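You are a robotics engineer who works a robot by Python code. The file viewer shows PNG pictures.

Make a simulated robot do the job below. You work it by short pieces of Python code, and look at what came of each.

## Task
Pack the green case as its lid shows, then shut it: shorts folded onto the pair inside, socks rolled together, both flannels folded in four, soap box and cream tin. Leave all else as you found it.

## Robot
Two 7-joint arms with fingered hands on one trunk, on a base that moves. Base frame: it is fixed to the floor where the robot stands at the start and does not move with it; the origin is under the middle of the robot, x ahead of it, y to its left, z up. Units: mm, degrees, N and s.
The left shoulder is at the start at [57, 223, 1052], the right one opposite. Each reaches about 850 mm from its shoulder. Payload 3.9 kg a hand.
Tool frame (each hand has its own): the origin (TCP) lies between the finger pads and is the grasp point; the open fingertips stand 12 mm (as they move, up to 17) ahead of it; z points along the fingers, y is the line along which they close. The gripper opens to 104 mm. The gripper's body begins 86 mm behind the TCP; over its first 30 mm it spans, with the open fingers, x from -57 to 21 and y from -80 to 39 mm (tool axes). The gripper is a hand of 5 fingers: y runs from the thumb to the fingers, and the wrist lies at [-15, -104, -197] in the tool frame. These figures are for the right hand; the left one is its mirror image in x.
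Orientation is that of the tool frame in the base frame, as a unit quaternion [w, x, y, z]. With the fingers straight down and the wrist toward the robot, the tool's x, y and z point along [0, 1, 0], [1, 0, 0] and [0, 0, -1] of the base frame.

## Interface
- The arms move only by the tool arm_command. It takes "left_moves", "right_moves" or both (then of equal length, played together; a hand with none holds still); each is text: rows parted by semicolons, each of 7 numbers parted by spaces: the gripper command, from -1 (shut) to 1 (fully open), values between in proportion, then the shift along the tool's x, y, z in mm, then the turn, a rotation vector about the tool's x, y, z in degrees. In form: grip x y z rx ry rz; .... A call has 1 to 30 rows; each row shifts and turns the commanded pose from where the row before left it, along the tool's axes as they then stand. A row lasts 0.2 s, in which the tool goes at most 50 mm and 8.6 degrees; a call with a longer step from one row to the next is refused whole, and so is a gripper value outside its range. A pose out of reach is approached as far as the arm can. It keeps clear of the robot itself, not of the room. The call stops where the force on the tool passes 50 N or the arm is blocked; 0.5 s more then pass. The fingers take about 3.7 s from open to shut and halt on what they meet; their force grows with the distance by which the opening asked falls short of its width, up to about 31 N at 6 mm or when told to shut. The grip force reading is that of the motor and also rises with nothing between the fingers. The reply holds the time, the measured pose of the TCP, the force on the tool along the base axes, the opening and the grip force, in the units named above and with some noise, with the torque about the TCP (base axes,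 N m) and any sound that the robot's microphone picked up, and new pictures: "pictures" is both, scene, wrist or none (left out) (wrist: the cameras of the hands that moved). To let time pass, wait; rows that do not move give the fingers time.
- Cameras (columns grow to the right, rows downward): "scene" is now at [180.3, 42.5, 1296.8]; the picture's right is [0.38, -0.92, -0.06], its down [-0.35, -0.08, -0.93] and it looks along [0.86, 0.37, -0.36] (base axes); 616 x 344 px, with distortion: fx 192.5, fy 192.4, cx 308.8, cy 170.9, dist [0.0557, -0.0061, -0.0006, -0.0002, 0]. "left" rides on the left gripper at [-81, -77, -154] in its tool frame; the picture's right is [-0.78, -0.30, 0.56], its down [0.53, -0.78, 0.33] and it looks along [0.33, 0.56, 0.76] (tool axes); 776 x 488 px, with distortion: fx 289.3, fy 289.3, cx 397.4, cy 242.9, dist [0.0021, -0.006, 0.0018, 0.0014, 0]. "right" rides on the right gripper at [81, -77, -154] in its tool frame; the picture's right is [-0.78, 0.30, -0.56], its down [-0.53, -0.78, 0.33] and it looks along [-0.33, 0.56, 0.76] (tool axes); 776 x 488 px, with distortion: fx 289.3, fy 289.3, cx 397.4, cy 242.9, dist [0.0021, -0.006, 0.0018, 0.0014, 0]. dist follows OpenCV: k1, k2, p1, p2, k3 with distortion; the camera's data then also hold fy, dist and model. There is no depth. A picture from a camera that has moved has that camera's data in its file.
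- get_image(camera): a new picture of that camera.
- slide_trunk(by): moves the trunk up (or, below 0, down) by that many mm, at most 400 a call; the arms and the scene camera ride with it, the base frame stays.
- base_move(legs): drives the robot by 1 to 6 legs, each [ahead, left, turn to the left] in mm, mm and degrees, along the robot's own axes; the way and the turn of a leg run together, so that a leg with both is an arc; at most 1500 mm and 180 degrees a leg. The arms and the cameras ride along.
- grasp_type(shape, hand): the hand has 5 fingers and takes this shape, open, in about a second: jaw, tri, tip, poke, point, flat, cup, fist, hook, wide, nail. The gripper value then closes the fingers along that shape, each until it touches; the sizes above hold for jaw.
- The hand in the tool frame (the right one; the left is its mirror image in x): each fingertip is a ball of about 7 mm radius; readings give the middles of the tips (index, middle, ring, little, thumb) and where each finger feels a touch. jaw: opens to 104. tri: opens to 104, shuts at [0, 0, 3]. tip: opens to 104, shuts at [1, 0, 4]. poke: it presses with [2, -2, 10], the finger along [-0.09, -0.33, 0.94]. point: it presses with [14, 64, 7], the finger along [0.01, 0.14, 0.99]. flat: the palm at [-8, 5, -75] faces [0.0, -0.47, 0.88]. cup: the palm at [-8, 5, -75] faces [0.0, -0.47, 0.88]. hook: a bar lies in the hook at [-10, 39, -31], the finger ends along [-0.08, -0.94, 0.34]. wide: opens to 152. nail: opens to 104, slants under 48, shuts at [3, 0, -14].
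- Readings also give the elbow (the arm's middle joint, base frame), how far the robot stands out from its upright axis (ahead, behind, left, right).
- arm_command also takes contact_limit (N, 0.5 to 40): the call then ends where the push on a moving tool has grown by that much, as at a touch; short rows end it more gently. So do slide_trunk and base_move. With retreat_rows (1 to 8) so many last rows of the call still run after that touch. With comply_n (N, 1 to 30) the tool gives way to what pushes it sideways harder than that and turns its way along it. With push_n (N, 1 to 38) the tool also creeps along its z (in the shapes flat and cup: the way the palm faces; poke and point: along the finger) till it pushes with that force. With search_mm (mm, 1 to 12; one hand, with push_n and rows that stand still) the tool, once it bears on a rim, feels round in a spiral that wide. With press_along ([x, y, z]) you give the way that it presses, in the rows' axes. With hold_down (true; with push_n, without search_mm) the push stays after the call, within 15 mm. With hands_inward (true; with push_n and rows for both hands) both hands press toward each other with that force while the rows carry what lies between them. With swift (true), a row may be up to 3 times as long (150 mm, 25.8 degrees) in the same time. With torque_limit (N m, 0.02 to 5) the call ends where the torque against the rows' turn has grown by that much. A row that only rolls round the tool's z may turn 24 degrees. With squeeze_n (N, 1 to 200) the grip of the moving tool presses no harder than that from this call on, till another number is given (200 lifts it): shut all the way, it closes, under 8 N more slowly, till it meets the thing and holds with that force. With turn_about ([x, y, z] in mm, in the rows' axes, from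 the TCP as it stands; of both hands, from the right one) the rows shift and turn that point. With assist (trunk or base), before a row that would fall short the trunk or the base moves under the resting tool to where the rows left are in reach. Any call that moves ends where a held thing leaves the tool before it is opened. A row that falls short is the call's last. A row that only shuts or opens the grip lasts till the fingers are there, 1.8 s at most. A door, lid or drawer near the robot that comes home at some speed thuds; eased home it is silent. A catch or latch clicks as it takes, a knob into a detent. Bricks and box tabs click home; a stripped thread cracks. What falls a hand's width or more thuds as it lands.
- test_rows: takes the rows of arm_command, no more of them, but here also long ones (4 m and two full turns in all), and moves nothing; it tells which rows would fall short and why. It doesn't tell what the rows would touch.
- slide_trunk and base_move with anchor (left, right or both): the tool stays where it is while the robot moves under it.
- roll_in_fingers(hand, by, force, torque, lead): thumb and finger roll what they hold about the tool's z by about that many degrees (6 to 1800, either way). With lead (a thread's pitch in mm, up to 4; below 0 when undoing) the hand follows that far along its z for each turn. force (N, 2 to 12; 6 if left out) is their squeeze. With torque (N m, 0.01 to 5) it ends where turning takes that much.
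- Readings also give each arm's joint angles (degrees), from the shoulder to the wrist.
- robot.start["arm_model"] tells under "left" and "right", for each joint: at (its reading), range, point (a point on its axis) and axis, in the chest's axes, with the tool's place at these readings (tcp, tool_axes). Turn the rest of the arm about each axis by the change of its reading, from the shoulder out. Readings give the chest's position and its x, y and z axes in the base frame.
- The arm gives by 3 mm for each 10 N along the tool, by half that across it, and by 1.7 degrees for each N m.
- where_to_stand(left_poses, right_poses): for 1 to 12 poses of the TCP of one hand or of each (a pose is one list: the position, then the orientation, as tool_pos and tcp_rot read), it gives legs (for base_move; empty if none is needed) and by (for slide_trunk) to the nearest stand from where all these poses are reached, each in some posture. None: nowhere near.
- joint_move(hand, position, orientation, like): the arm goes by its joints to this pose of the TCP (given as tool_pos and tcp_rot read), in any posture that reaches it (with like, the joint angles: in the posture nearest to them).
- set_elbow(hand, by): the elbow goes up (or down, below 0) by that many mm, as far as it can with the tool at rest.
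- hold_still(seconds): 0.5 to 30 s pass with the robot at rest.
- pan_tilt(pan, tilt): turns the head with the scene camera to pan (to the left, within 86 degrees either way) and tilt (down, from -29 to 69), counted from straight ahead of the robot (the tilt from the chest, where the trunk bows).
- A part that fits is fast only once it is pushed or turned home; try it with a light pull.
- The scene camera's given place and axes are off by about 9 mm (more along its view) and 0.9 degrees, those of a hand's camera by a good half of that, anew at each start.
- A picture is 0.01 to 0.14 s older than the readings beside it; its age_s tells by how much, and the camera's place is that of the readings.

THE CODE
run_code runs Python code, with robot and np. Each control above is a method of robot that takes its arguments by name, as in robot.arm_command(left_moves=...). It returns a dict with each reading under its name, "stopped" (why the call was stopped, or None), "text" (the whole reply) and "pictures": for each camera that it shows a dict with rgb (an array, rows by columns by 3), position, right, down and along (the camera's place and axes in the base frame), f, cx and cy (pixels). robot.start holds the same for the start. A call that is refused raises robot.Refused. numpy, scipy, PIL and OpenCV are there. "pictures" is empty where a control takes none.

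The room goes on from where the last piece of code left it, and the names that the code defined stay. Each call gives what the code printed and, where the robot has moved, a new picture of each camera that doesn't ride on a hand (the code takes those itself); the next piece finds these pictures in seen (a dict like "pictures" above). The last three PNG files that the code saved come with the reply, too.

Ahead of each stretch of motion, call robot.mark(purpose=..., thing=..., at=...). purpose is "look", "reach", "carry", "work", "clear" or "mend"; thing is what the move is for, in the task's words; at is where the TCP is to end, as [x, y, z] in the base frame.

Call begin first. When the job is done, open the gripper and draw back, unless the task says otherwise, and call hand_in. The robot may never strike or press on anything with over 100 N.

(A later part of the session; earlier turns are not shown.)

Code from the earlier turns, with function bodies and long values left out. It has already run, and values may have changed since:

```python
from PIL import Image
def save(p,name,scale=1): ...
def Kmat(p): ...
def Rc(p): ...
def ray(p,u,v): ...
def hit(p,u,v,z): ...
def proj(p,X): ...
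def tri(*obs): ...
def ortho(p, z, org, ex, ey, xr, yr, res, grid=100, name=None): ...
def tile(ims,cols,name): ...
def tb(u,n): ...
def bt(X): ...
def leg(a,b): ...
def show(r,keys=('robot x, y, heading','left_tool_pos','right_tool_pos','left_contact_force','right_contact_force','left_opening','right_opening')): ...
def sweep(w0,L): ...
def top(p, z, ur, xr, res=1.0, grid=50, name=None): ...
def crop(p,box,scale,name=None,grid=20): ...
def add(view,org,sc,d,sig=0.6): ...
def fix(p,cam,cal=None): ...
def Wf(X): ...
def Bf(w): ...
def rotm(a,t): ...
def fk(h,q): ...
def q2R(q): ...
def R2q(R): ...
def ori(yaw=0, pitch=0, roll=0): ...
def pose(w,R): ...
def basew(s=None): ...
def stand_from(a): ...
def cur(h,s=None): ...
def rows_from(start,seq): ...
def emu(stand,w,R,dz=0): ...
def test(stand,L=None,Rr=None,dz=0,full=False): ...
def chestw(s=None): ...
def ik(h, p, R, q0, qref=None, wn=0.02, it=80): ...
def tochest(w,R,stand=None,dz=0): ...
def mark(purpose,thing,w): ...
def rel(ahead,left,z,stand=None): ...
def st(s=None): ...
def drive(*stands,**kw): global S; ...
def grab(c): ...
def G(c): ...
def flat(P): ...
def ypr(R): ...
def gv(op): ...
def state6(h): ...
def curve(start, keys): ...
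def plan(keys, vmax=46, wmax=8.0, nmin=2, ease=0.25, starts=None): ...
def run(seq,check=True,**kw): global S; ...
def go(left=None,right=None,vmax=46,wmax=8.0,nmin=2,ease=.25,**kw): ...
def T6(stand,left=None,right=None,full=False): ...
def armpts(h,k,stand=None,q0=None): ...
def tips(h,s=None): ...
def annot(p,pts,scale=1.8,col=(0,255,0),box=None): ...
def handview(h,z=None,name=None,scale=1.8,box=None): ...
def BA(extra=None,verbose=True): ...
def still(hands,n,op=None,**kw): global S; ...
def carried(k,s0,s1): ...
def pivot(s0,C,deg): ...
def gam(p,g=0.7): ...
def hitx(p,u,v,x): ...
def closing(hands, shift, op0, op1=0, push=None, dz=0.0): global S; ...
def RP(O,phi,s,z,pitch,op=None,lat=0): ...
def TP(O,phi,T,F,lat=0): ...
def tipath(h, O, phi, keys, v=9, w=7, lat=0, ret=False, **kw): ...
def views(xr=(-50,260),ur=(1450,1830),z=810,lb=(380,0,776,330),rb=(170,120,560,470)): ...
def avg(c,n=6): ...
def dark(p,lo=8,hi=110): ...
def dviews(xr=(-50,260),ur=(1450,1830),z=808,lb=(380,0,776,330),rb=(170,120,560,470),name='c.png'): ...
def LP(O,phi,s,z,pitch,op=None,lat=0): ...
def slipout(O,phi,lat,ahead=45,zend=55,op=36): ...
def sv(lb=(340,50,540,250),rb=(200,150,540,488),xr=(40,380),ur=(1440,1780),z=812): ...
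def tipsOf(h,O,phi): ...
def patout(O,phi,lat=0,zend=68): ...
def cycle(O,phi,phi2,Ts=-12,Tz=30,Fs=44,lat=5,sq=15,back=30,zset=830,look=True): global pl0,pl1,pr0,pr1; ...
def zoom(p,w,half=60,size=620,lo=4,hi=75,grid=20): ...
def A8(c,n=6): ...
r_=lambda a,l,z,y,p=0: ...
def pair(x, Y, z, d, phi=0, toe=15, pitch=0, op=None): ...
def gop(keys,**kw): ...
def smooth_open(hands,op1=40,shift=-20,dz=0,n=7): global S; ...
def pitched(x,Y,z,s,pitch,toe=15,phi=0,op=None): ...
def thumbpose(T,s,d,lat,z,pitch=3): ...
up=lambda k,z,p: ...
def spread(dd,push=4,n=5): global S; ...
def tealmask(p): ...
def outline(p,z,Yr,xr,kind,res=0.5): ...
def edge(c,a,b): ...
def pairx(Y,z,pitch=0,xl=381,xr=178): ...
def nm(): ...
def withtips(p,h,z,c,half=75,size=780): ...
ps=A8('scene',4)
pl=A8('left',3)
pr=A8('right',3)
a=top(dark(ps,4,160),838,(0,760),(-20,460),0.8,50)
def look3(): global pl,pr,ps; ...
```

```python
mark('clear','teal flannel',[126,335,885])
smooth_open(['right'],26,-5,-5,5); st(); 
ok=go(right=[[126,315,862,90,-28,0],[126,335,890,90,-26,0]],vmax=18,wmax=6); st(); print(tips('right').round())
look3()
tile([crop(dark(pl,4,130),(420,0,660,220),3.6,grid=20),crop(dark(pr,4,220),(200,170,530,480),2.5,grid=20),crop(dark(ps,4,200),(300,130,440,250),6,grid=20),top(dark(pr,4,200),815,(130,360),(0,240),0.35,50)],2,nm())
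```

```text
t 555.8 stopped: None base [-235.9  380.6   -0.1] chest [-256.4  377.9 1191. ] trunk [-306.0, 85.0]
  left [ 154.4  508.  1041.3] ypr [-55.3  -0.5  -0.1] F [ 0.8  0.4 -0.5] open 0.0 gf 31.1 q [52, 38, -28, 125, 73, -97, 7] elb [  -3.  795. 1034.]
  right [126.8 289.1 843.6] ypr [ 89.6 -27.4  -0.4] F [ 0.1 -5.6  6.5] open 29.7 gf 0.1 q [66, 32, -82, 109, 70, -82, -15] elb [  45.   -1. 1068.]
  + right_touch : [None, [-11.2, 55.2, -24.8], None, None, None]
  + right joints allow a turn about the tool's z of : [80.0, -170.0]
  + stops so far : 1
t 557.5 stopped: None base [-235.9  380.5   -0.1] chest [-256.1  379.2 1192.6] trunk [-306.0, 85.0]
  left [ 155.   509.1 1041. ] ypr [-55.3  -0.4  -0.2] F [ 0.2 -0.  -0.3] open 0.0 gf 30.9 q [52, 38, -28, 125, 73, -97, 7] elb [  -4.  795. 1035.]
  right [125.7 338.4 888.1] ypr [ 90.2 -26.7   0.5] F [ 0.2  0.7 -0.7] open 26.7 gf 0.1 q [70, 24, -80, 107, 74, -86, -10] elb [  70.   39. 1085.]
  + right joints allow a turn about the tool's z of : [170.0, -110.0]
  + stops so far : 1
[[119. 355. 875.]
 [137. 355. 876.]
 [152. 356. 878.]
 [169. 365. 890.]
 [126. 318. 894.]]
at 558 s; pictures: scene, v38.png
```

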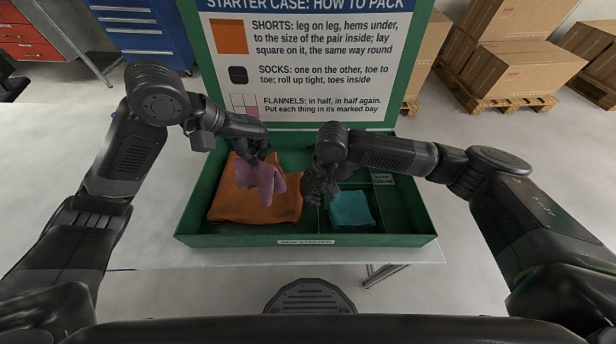

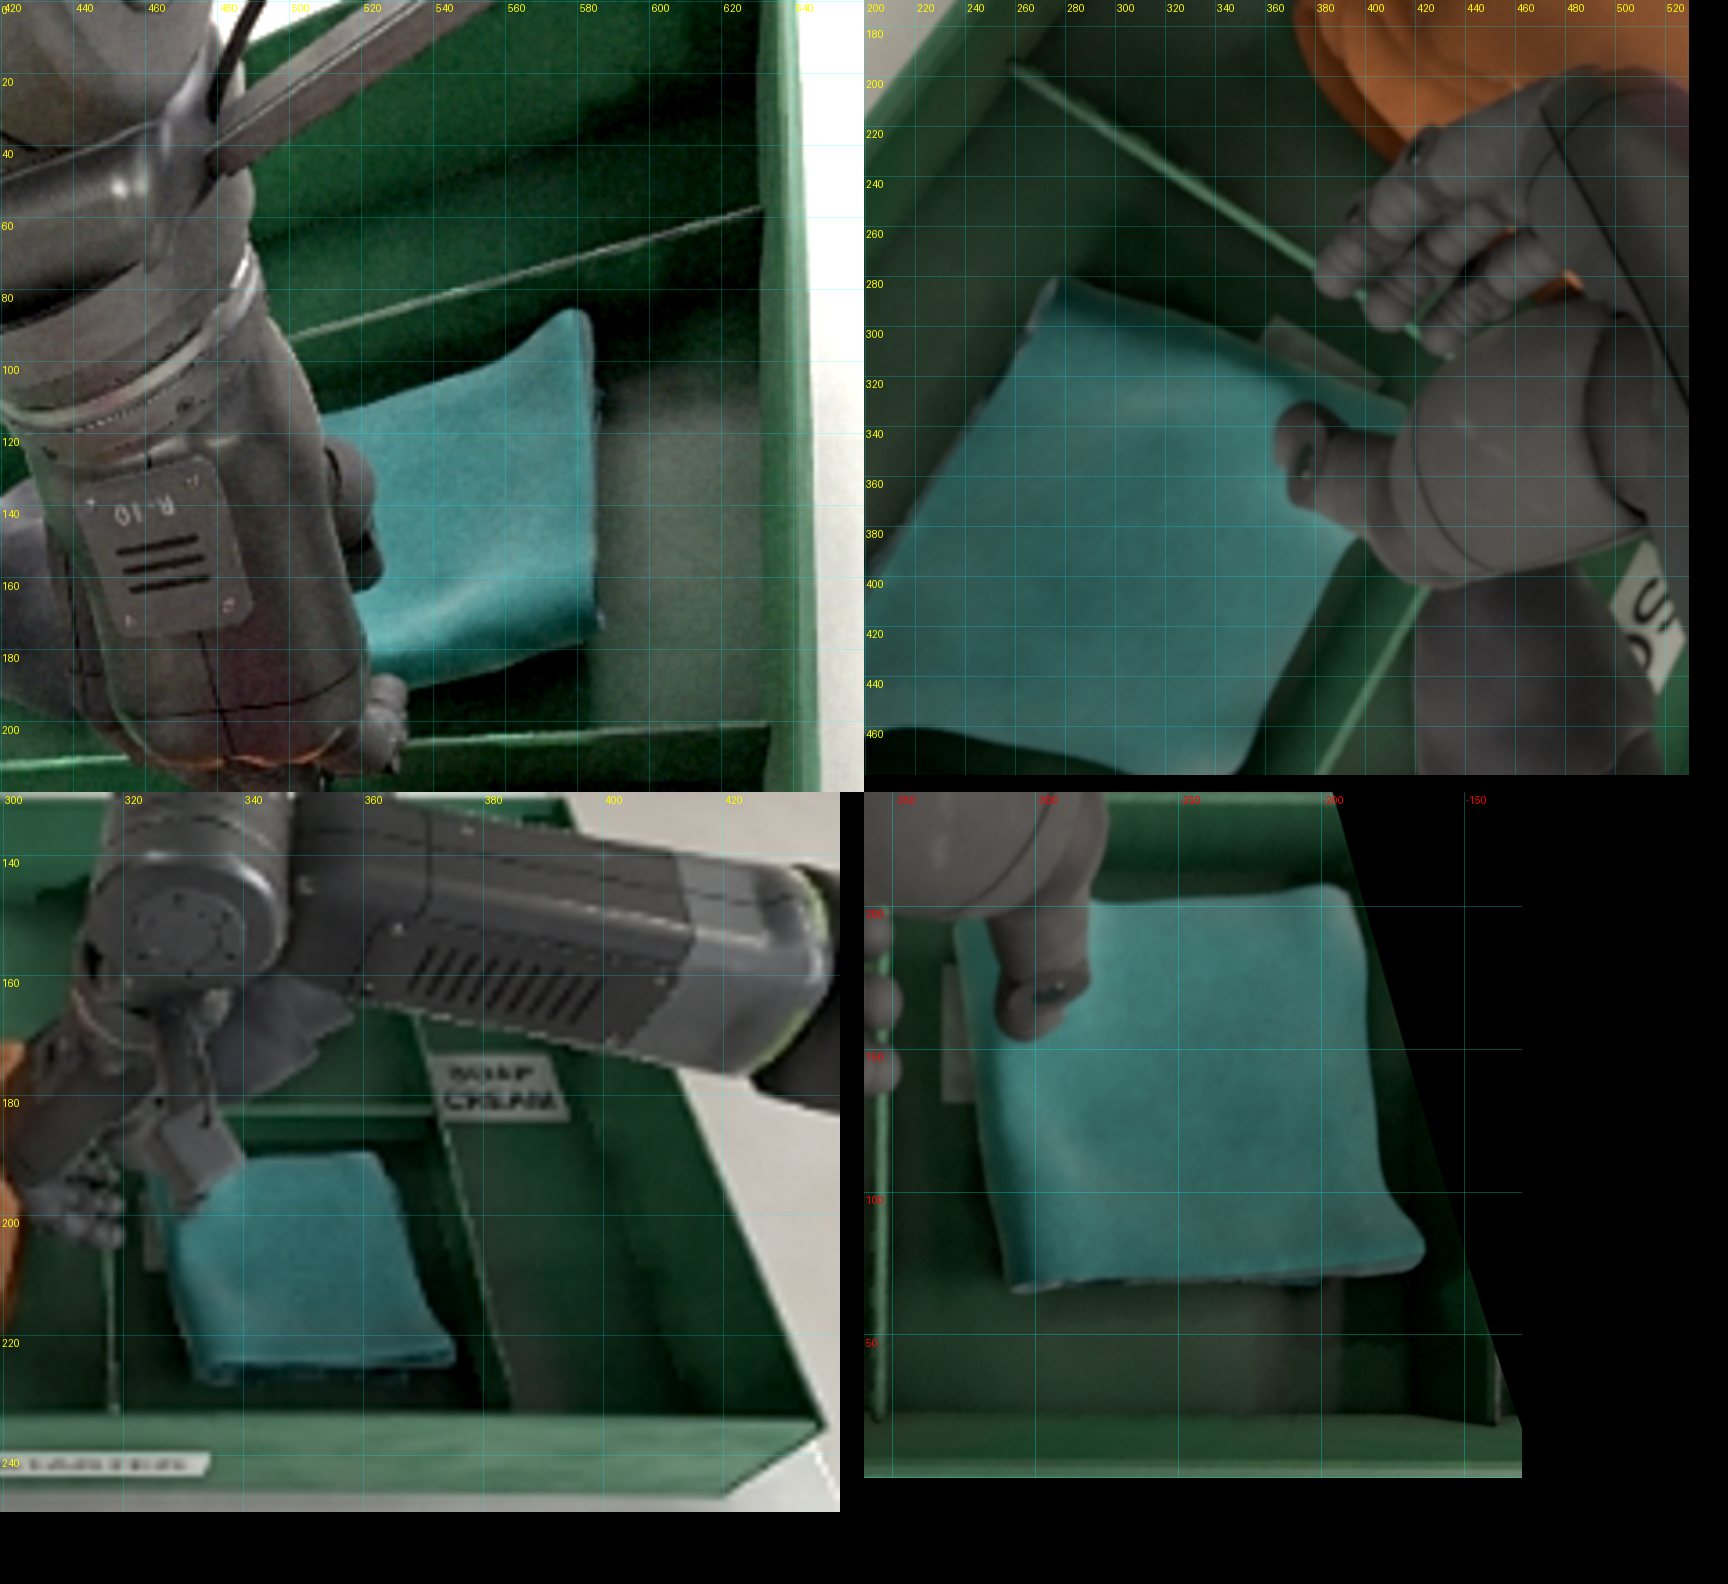

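```python
KL=[[150,490,1035,-62,-8,0],[132,400,1005,-82,-30,0],[128,345,985,-90,-42,0]]
KR=[[122,300,965,88,-15,0],[110,140,1030,78,0,0],[100,50,1045,70,5,0]]
print(T6(None,KL+[[128,335,935,-90,-44,0],[128,260,900,-90,-40,0],[128,215,848,-90,-24,0]],KR,True))
for k in KL+[[128,215,848,-90,-24,0]]: print(armpts('left',k))
for k in KR: print(armpts('right',k))
a=top(dark(ps,4,160),898,(0,760),(-20,460),0.8,50); a.save(nm())
```

```text
Traceback (most recent call last):
  File "code174", line 3, in <module>
    print(T6(None,KL+[[128,335,935,-90,-44,0],[128,260,900,-90,-40,0],[128,215,848,-90,-24,0]],KR,True))
          ~~^^^^^^^^^^^^^^^^^^^^^^^^^^^^^^^^^^^^^^^^^^^^^^^^^^^^^^^^^^^^^^^^^^^^^^^^^^^^^^^^^^^^^^^^^^^
  File "code20", line 53, in T6
    return test(stand if stand is not None else basew(),f(left),f(right),0,full)
  File "code14", line 19, in test
    a=robot.test_rows(**kw)
Refused: give rows for one hand, or as many for the one as for the other
at 558 s; pictures: none, as the robot has not moved
```

```python
print(T6(None,KL+[[128,335,935,-90,-44,0],[128,260,900,-90,-40,0],[128,215,848,-90,-24,0]],None,True)); print(T6(None,None,KR,True))
for k in KL+[[128,215,848,-90,-24,0]]: print(armpts('left',k))
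for k in KR: print(armpts('right',k))
a=top(dark(ps,4,160),898,(0,760),(-20,460),0.8,50); a.save(nm())
```

```text
left hand would fall short: row 2, 3, 4, 5, 6 (row 2: the arm would meet the other arm; short by 47.0 mm and 14.0 degrees; the last pose is in reach with the trunk moved by -200.0 mm; with assist the robot looks for a place from w
every row is in reach
(array([  57.,   33.,  -35.,  120.,   74., -103.,    5.]), np.float64(0.0), array([[  25.,  768., 1046.],
       [ 128.,  564., 1245.],
       [ 140.,  541., 1197.]]))
(array([  69.,   11.,  -57.,  104.,   72., -114.,   -1.]), np.float64(0.3), array([[  87.,  650., 1077.],
       [ 148.,  394., 1228.],
       [ 149.,  387., 1174.]]))
(array([  75.,   -1.,  -70.,   90.,   72., -114.,   -5.]), np.float64(1.6), array([[  99.,  575., 1107.],
       [ 143.,  291., 1202.],
       [ 143.,  295., 1147.]]))
(array([ 57., -12., -70.,  73.,  52., -90., -16.]), np.float64(0.0), array([[  47.,  513., 1018.],
       [ 143.,  230., 1071.],
       [ 143.,  218., 1017.]]))
(array([ 72.,  37., -69., 117.,  85., -83., -12.]), np.float64(0.0), array([[  42.,  -29., 1109.],
       [ 135.,  250., 1183.],
       [ 136.,  270., 1132.]]))
(array([ 72.,  76., -60., 121., 112., -70., -35.]), np.float64(0.0), array([[-123., -158., 1168.],
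       [ 103.,   35., 1227.],
       [ 110.,   67., 1183.]]))
(array([ 82.,  92., -73., 116., 125., -68., -51.]), np.float64(0.0), array([[-210., -173., 1197.],
       [  73.,  -69., 1232.],
       [  85.,  -34., 1192.]]))
at 558 s; pictures: scene, v39.png
```

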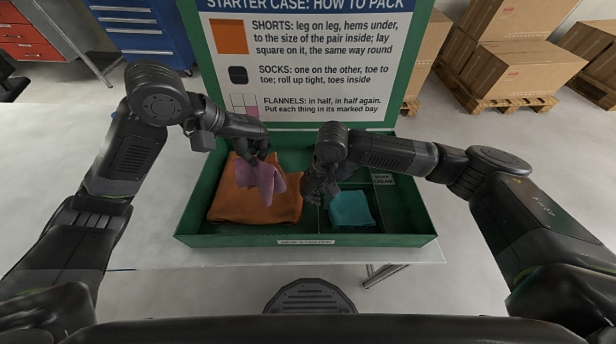

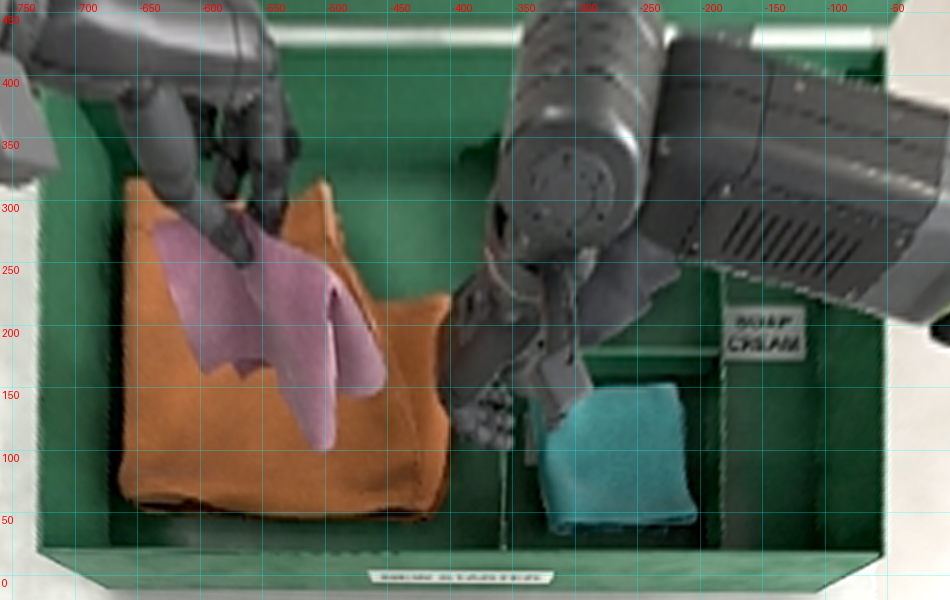

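```python
KL=[[152,500,1038,-58,-3,0],[136,420,1012,-78,-22,0],[130,342,985,-90,-36,0]]
KR=[[130,290,975,85,-15,0],[160,160,1035,62,0,0],[190,70,1055,42,10,0]]
print(T6(None,KL+[[130,335,935,-90,-38,0],[130,260,900,-90,-36,0],[130,215,848,-90,-24,0]],KR+[KR[-1]]*3,True))
mark('carry','pink flannel',[130,215,848])
ok=go(left=KL,right=KR,vmax=40,wmax=7); st()
look3()
tile([Image.fromarray(dark(pl,4,200)['rgb']),Image.fromarray(dark(pr,4,200)['rgb']),crop(dark(ps,4,200),(250,110,450,260),3.8,grid=20)],2,nm())
```

```text
every row is in reach
t 561.4 stopped: None base [-235.9  380.5   -0.1] chest [-256.6  376.  1192.8] trunk [-306.0, 85.0]
  left [129.3 339.9 984.9] ypr [-90.2 -35.9  -0.2] F [ 0.2 -1.3 -0.6] open 0.0 gf 30.9 q [86, 5, -81, 93, 85, -97, -3] elb [ 109.  609. 1163.]
  right [ 189.5   70.  1054.5] ypr [42.2 10.1 -0.3] F [-0.1 -0.   0.5] open 26.7 gf 0.1 q [60, 84, -49, 116, 101, -54, -13] elb [-168. -169. 1178.]
  + left joints allow a turn about the tool's z of : [80.0, -110.0]
  + right joints allow a turn about the tool's z of : [160.0, -170.0]
  + stops so far : 1
at 561 s; pictures: scene, v40.png
```

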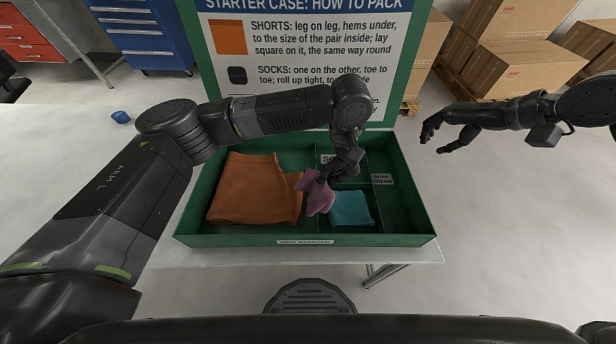

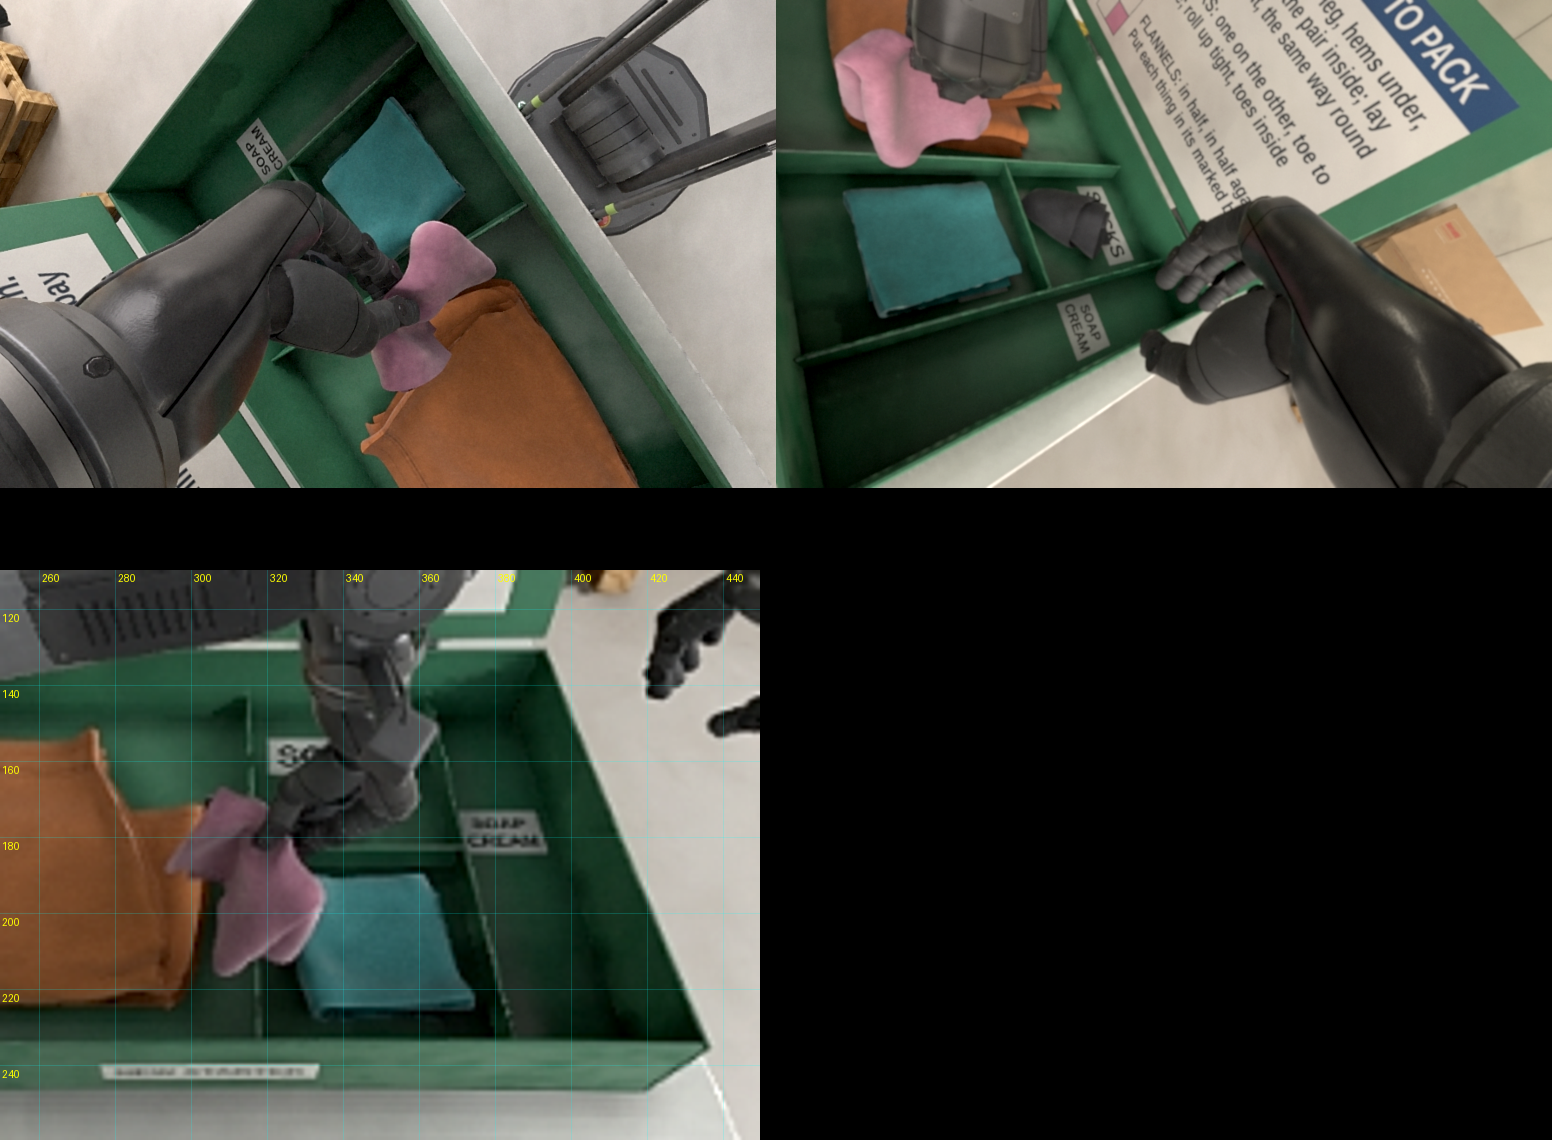

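```python
pr=A8('right',8)
tile([crop(dark(pr,4,240),(40,10,240,190),4.6,grid=20),crop(dark(pr,4,130),(50,170,270,330),4.2,grid=20),crop(dark(pl,4,200),(350,200,520,400),4.2,grid=20),top(dark(pl,4,150),815,(140,380),(10,240),0.3,50)],2,nm())
```

```text
at 561 s; pictures: v41.png
```

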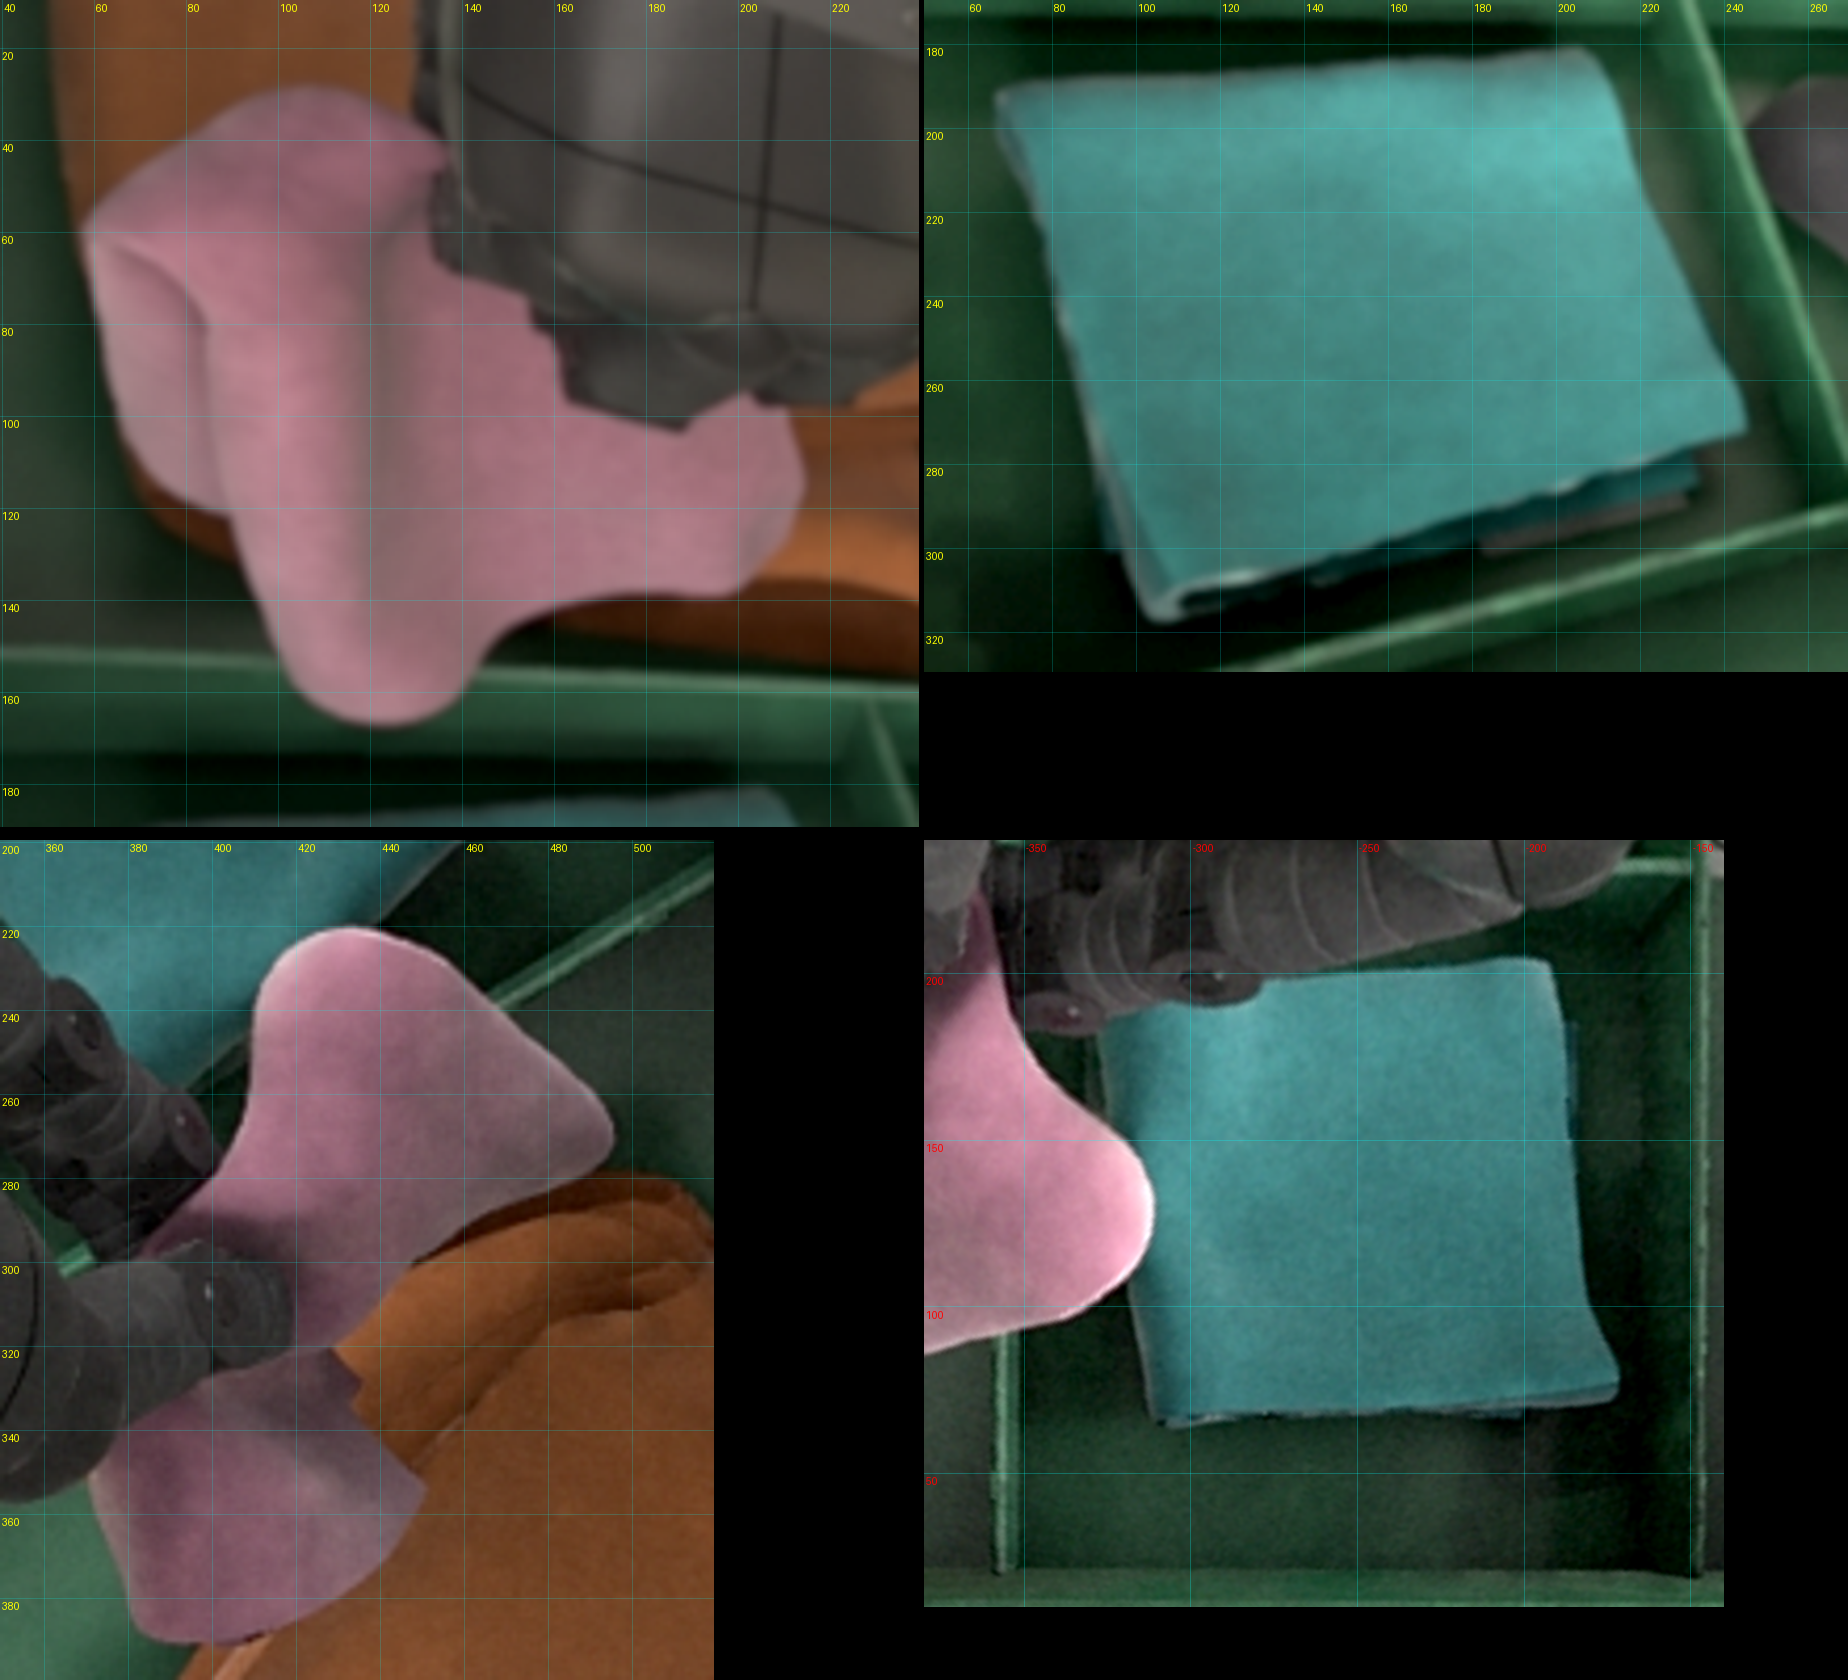

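```python
ok=go(left=[[131,336,942,-90,-40,0],[131,295,932,-90,-42,0],[131,252,902,-90,-40,0]],vmax=22,wmax=6); st()
look3()
def sheetL():
    tile([crop(dark(pl,4,170),(280,170,600,470),2.6,grid=20),crop(dark(pr,4,200),(20,60,300,340),2.8,grid=20),crop(dark(ps,4,200),(280,130,420,250),6,grid=20),top(dark(pl,4,170),825,(140,380),(10,240),0.33,50)],2,nm())
sheetL()
```

```text
t 563.6 stopped: None base [-235.9  380.5   -0.1] chest [-256.4  375.3 1191.3] trunk [-306.0, 85.0]
  left [131.6 252.9 900.9] ypr [-89.5 -40.3   0.3] F [ 0.2 -1.7 -0.7] open 0.0 gf 31.1 q [81, -14, -91, 70, 79, -91, -6] elb [  91.  506. 1134.]
  right [ 190.4   70.1 1055.3] ypr [42.2 10.1 -0.3] F [-0.2 -0.2  0.4] open 26.7 gf 0.1 q [61, 84, -49, 116, 101, -55, -13] elb [-166. -169. 1176.]
  + left joints allow a turn about the tool's z of : [30.0, -70.0]
  + stops so far : 1
at 564 s; pictures: scene, v42.png
```

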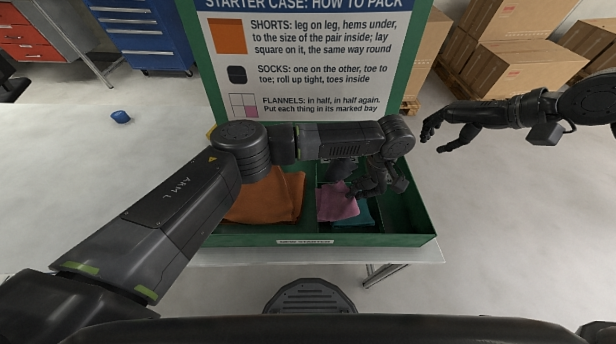

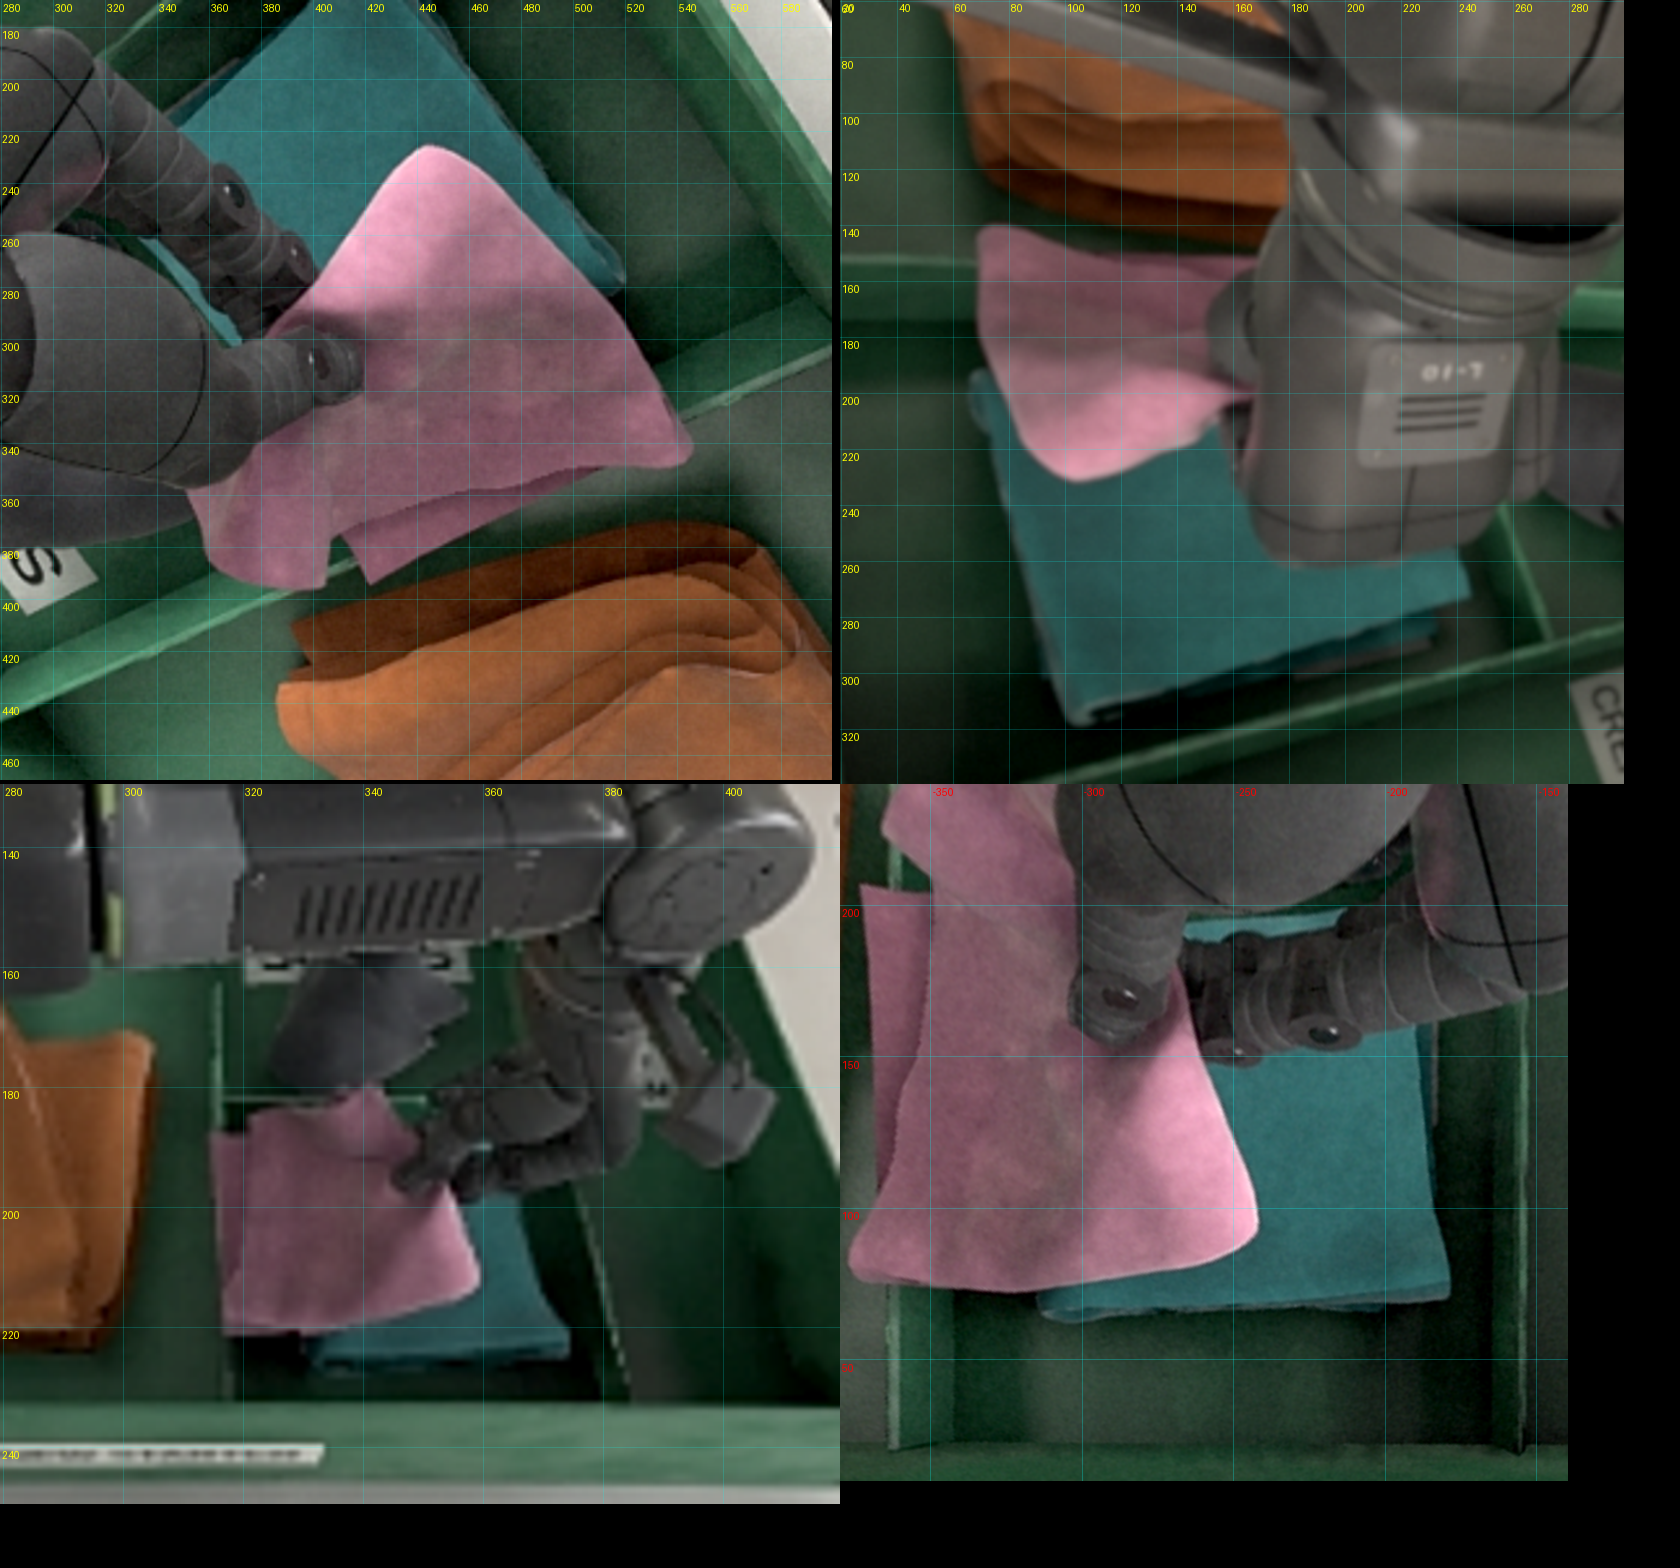

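```python
print(T6(None,[[128,225,880,-90,-33,0],[126,210,856,-90,-22,0]],None,True))
ok=go(left=[[128,224,882,-90,-33,0],[126,210,858,-90,-22,0]],vmax=16,wmax=6,contact_limit=3); st(); print(tips('left').round())
look3(); sheetL()
```

```text
every row is in reach
t 566.8 stopped: None base [-235.9  380.5   -0.1] chest [-256.3  375.4 1190.9] trunk [-306.0, 85.0]
  left [125.7 209.8 858.8] ypr [-90.2 -22.1  -0.1] F [ 0.1 -0.6  0.1] open 0.0 gf 30.8 q [74, -8, -89, 75, 74, -74, -6] elb [  89.  534. 1094.]
  right [ 190.2   69.8 1055. ] ypr [42.2 10.1 -0.3] F [-0.  -0.4  0.1] open 26.7 gf 0.0 q [61, 84, -49, 116, 101, -55, -13] elb [-167. -169. 1176.]
  + left joints allow a turn about the tool's z of : [40.0, -80.0]
  + stops so far : 1
[[119. 206. 852.]
 [133. 209. 854.]
 [152. 211. 859.]
 [168. 203. 869.]
 [121. 221. 861.]]
at 567 s; pictures: scene, v43.png
```

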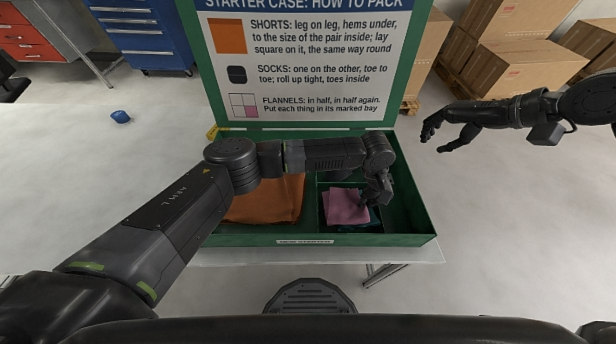

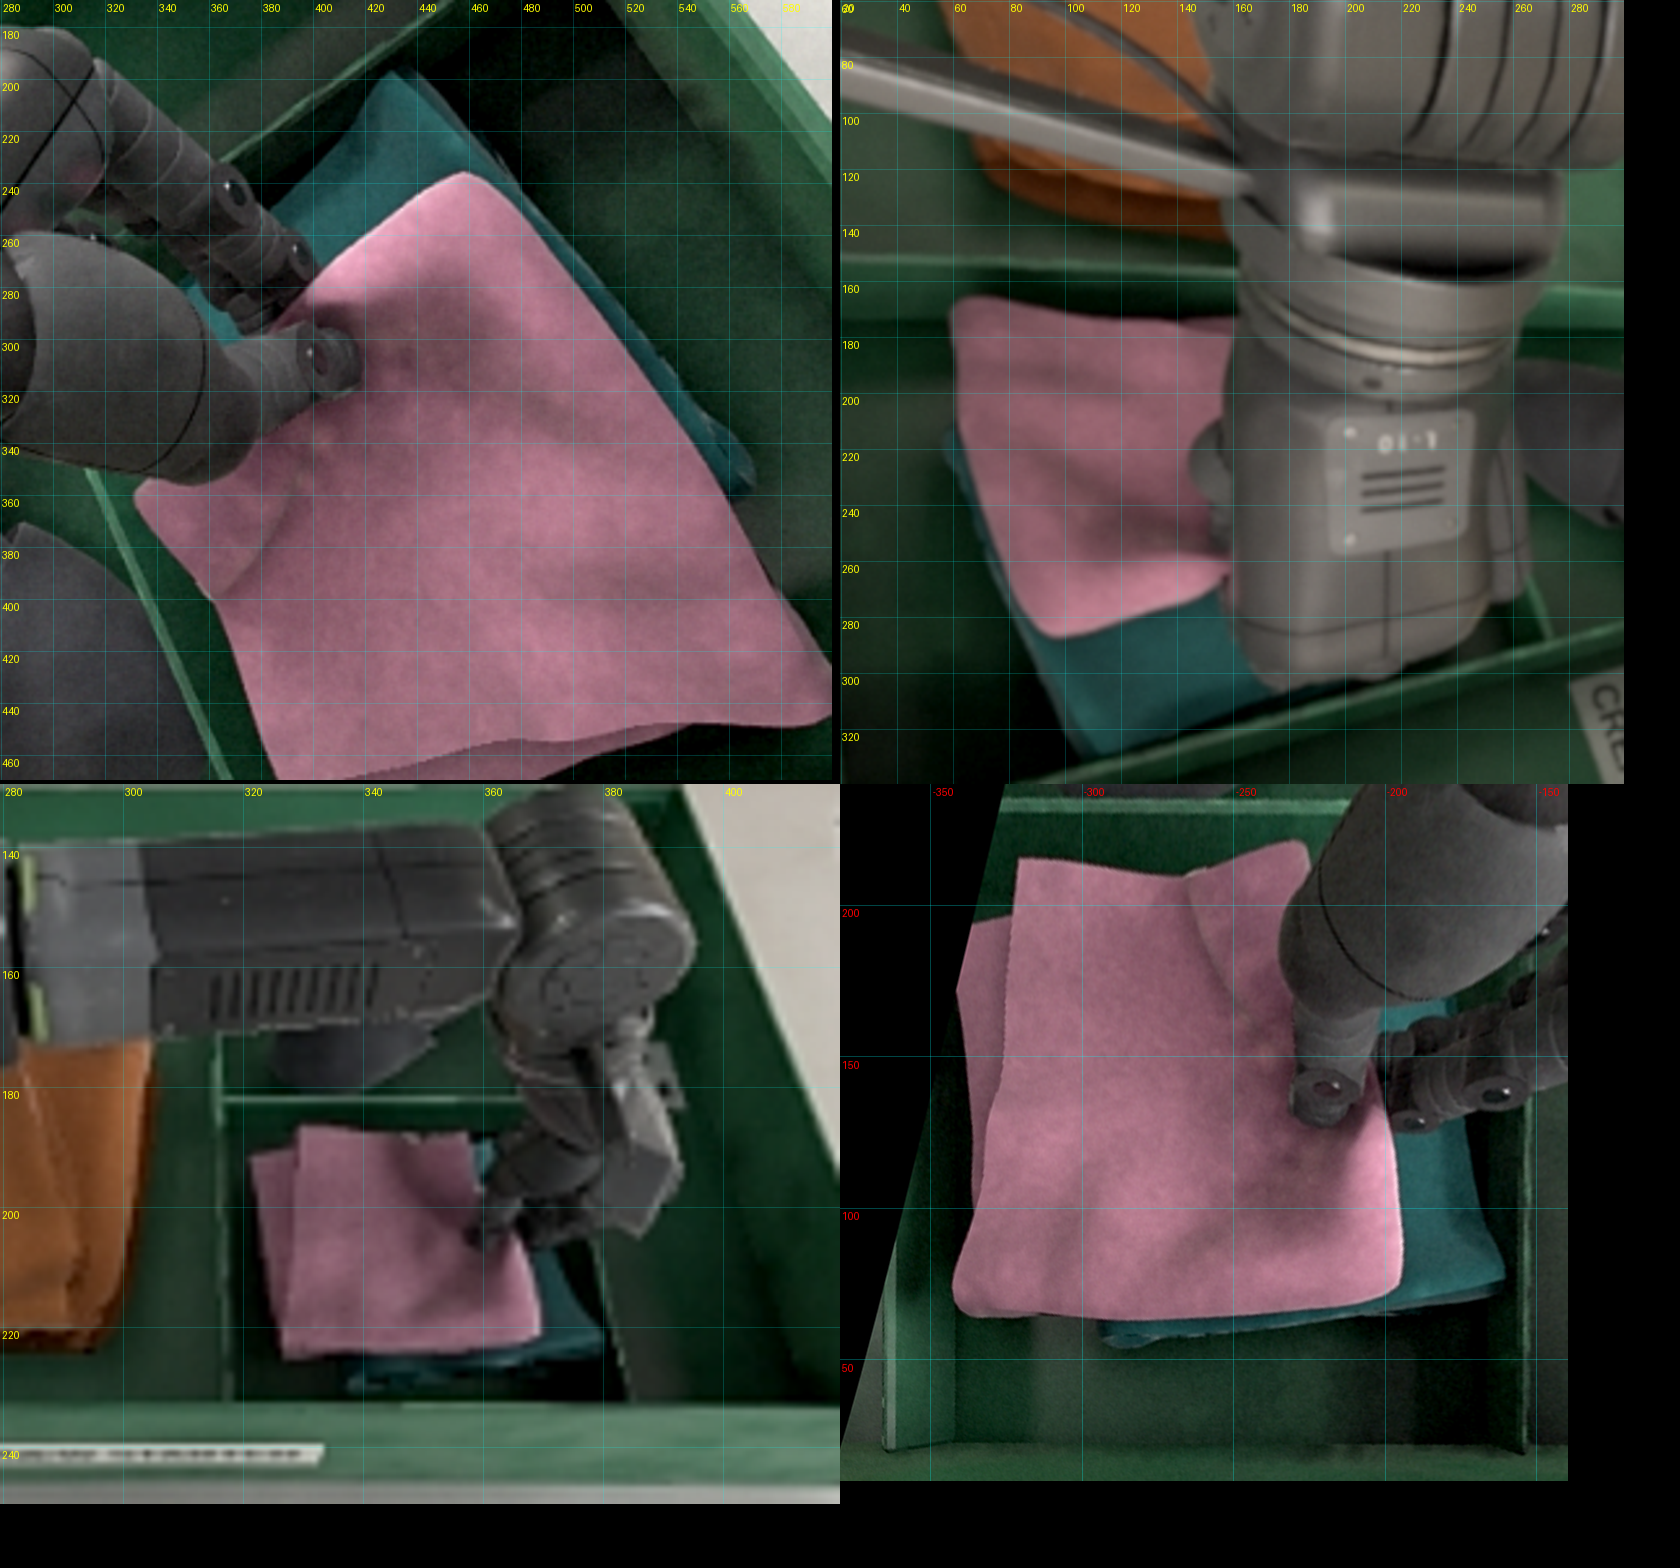

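```python
pl=A8('left',16); ps=A8('scene',16); pr=A8('right',10)
tile([crop(dark(pl,4,130),(330,380,630,488),5,grid=20),crop(dark(pl,2,70),(430,190,630,460),3,grid=20)],1,nm())
tile([crop(dark(ps,4,130),(312,178,388,236),12,grid=10),crop(dark(pr,4,170),(40,150,200,330),4.5,grid=20)],2,nm())
```

```text
at 567 s; pictures: v44.png, v45.png
```

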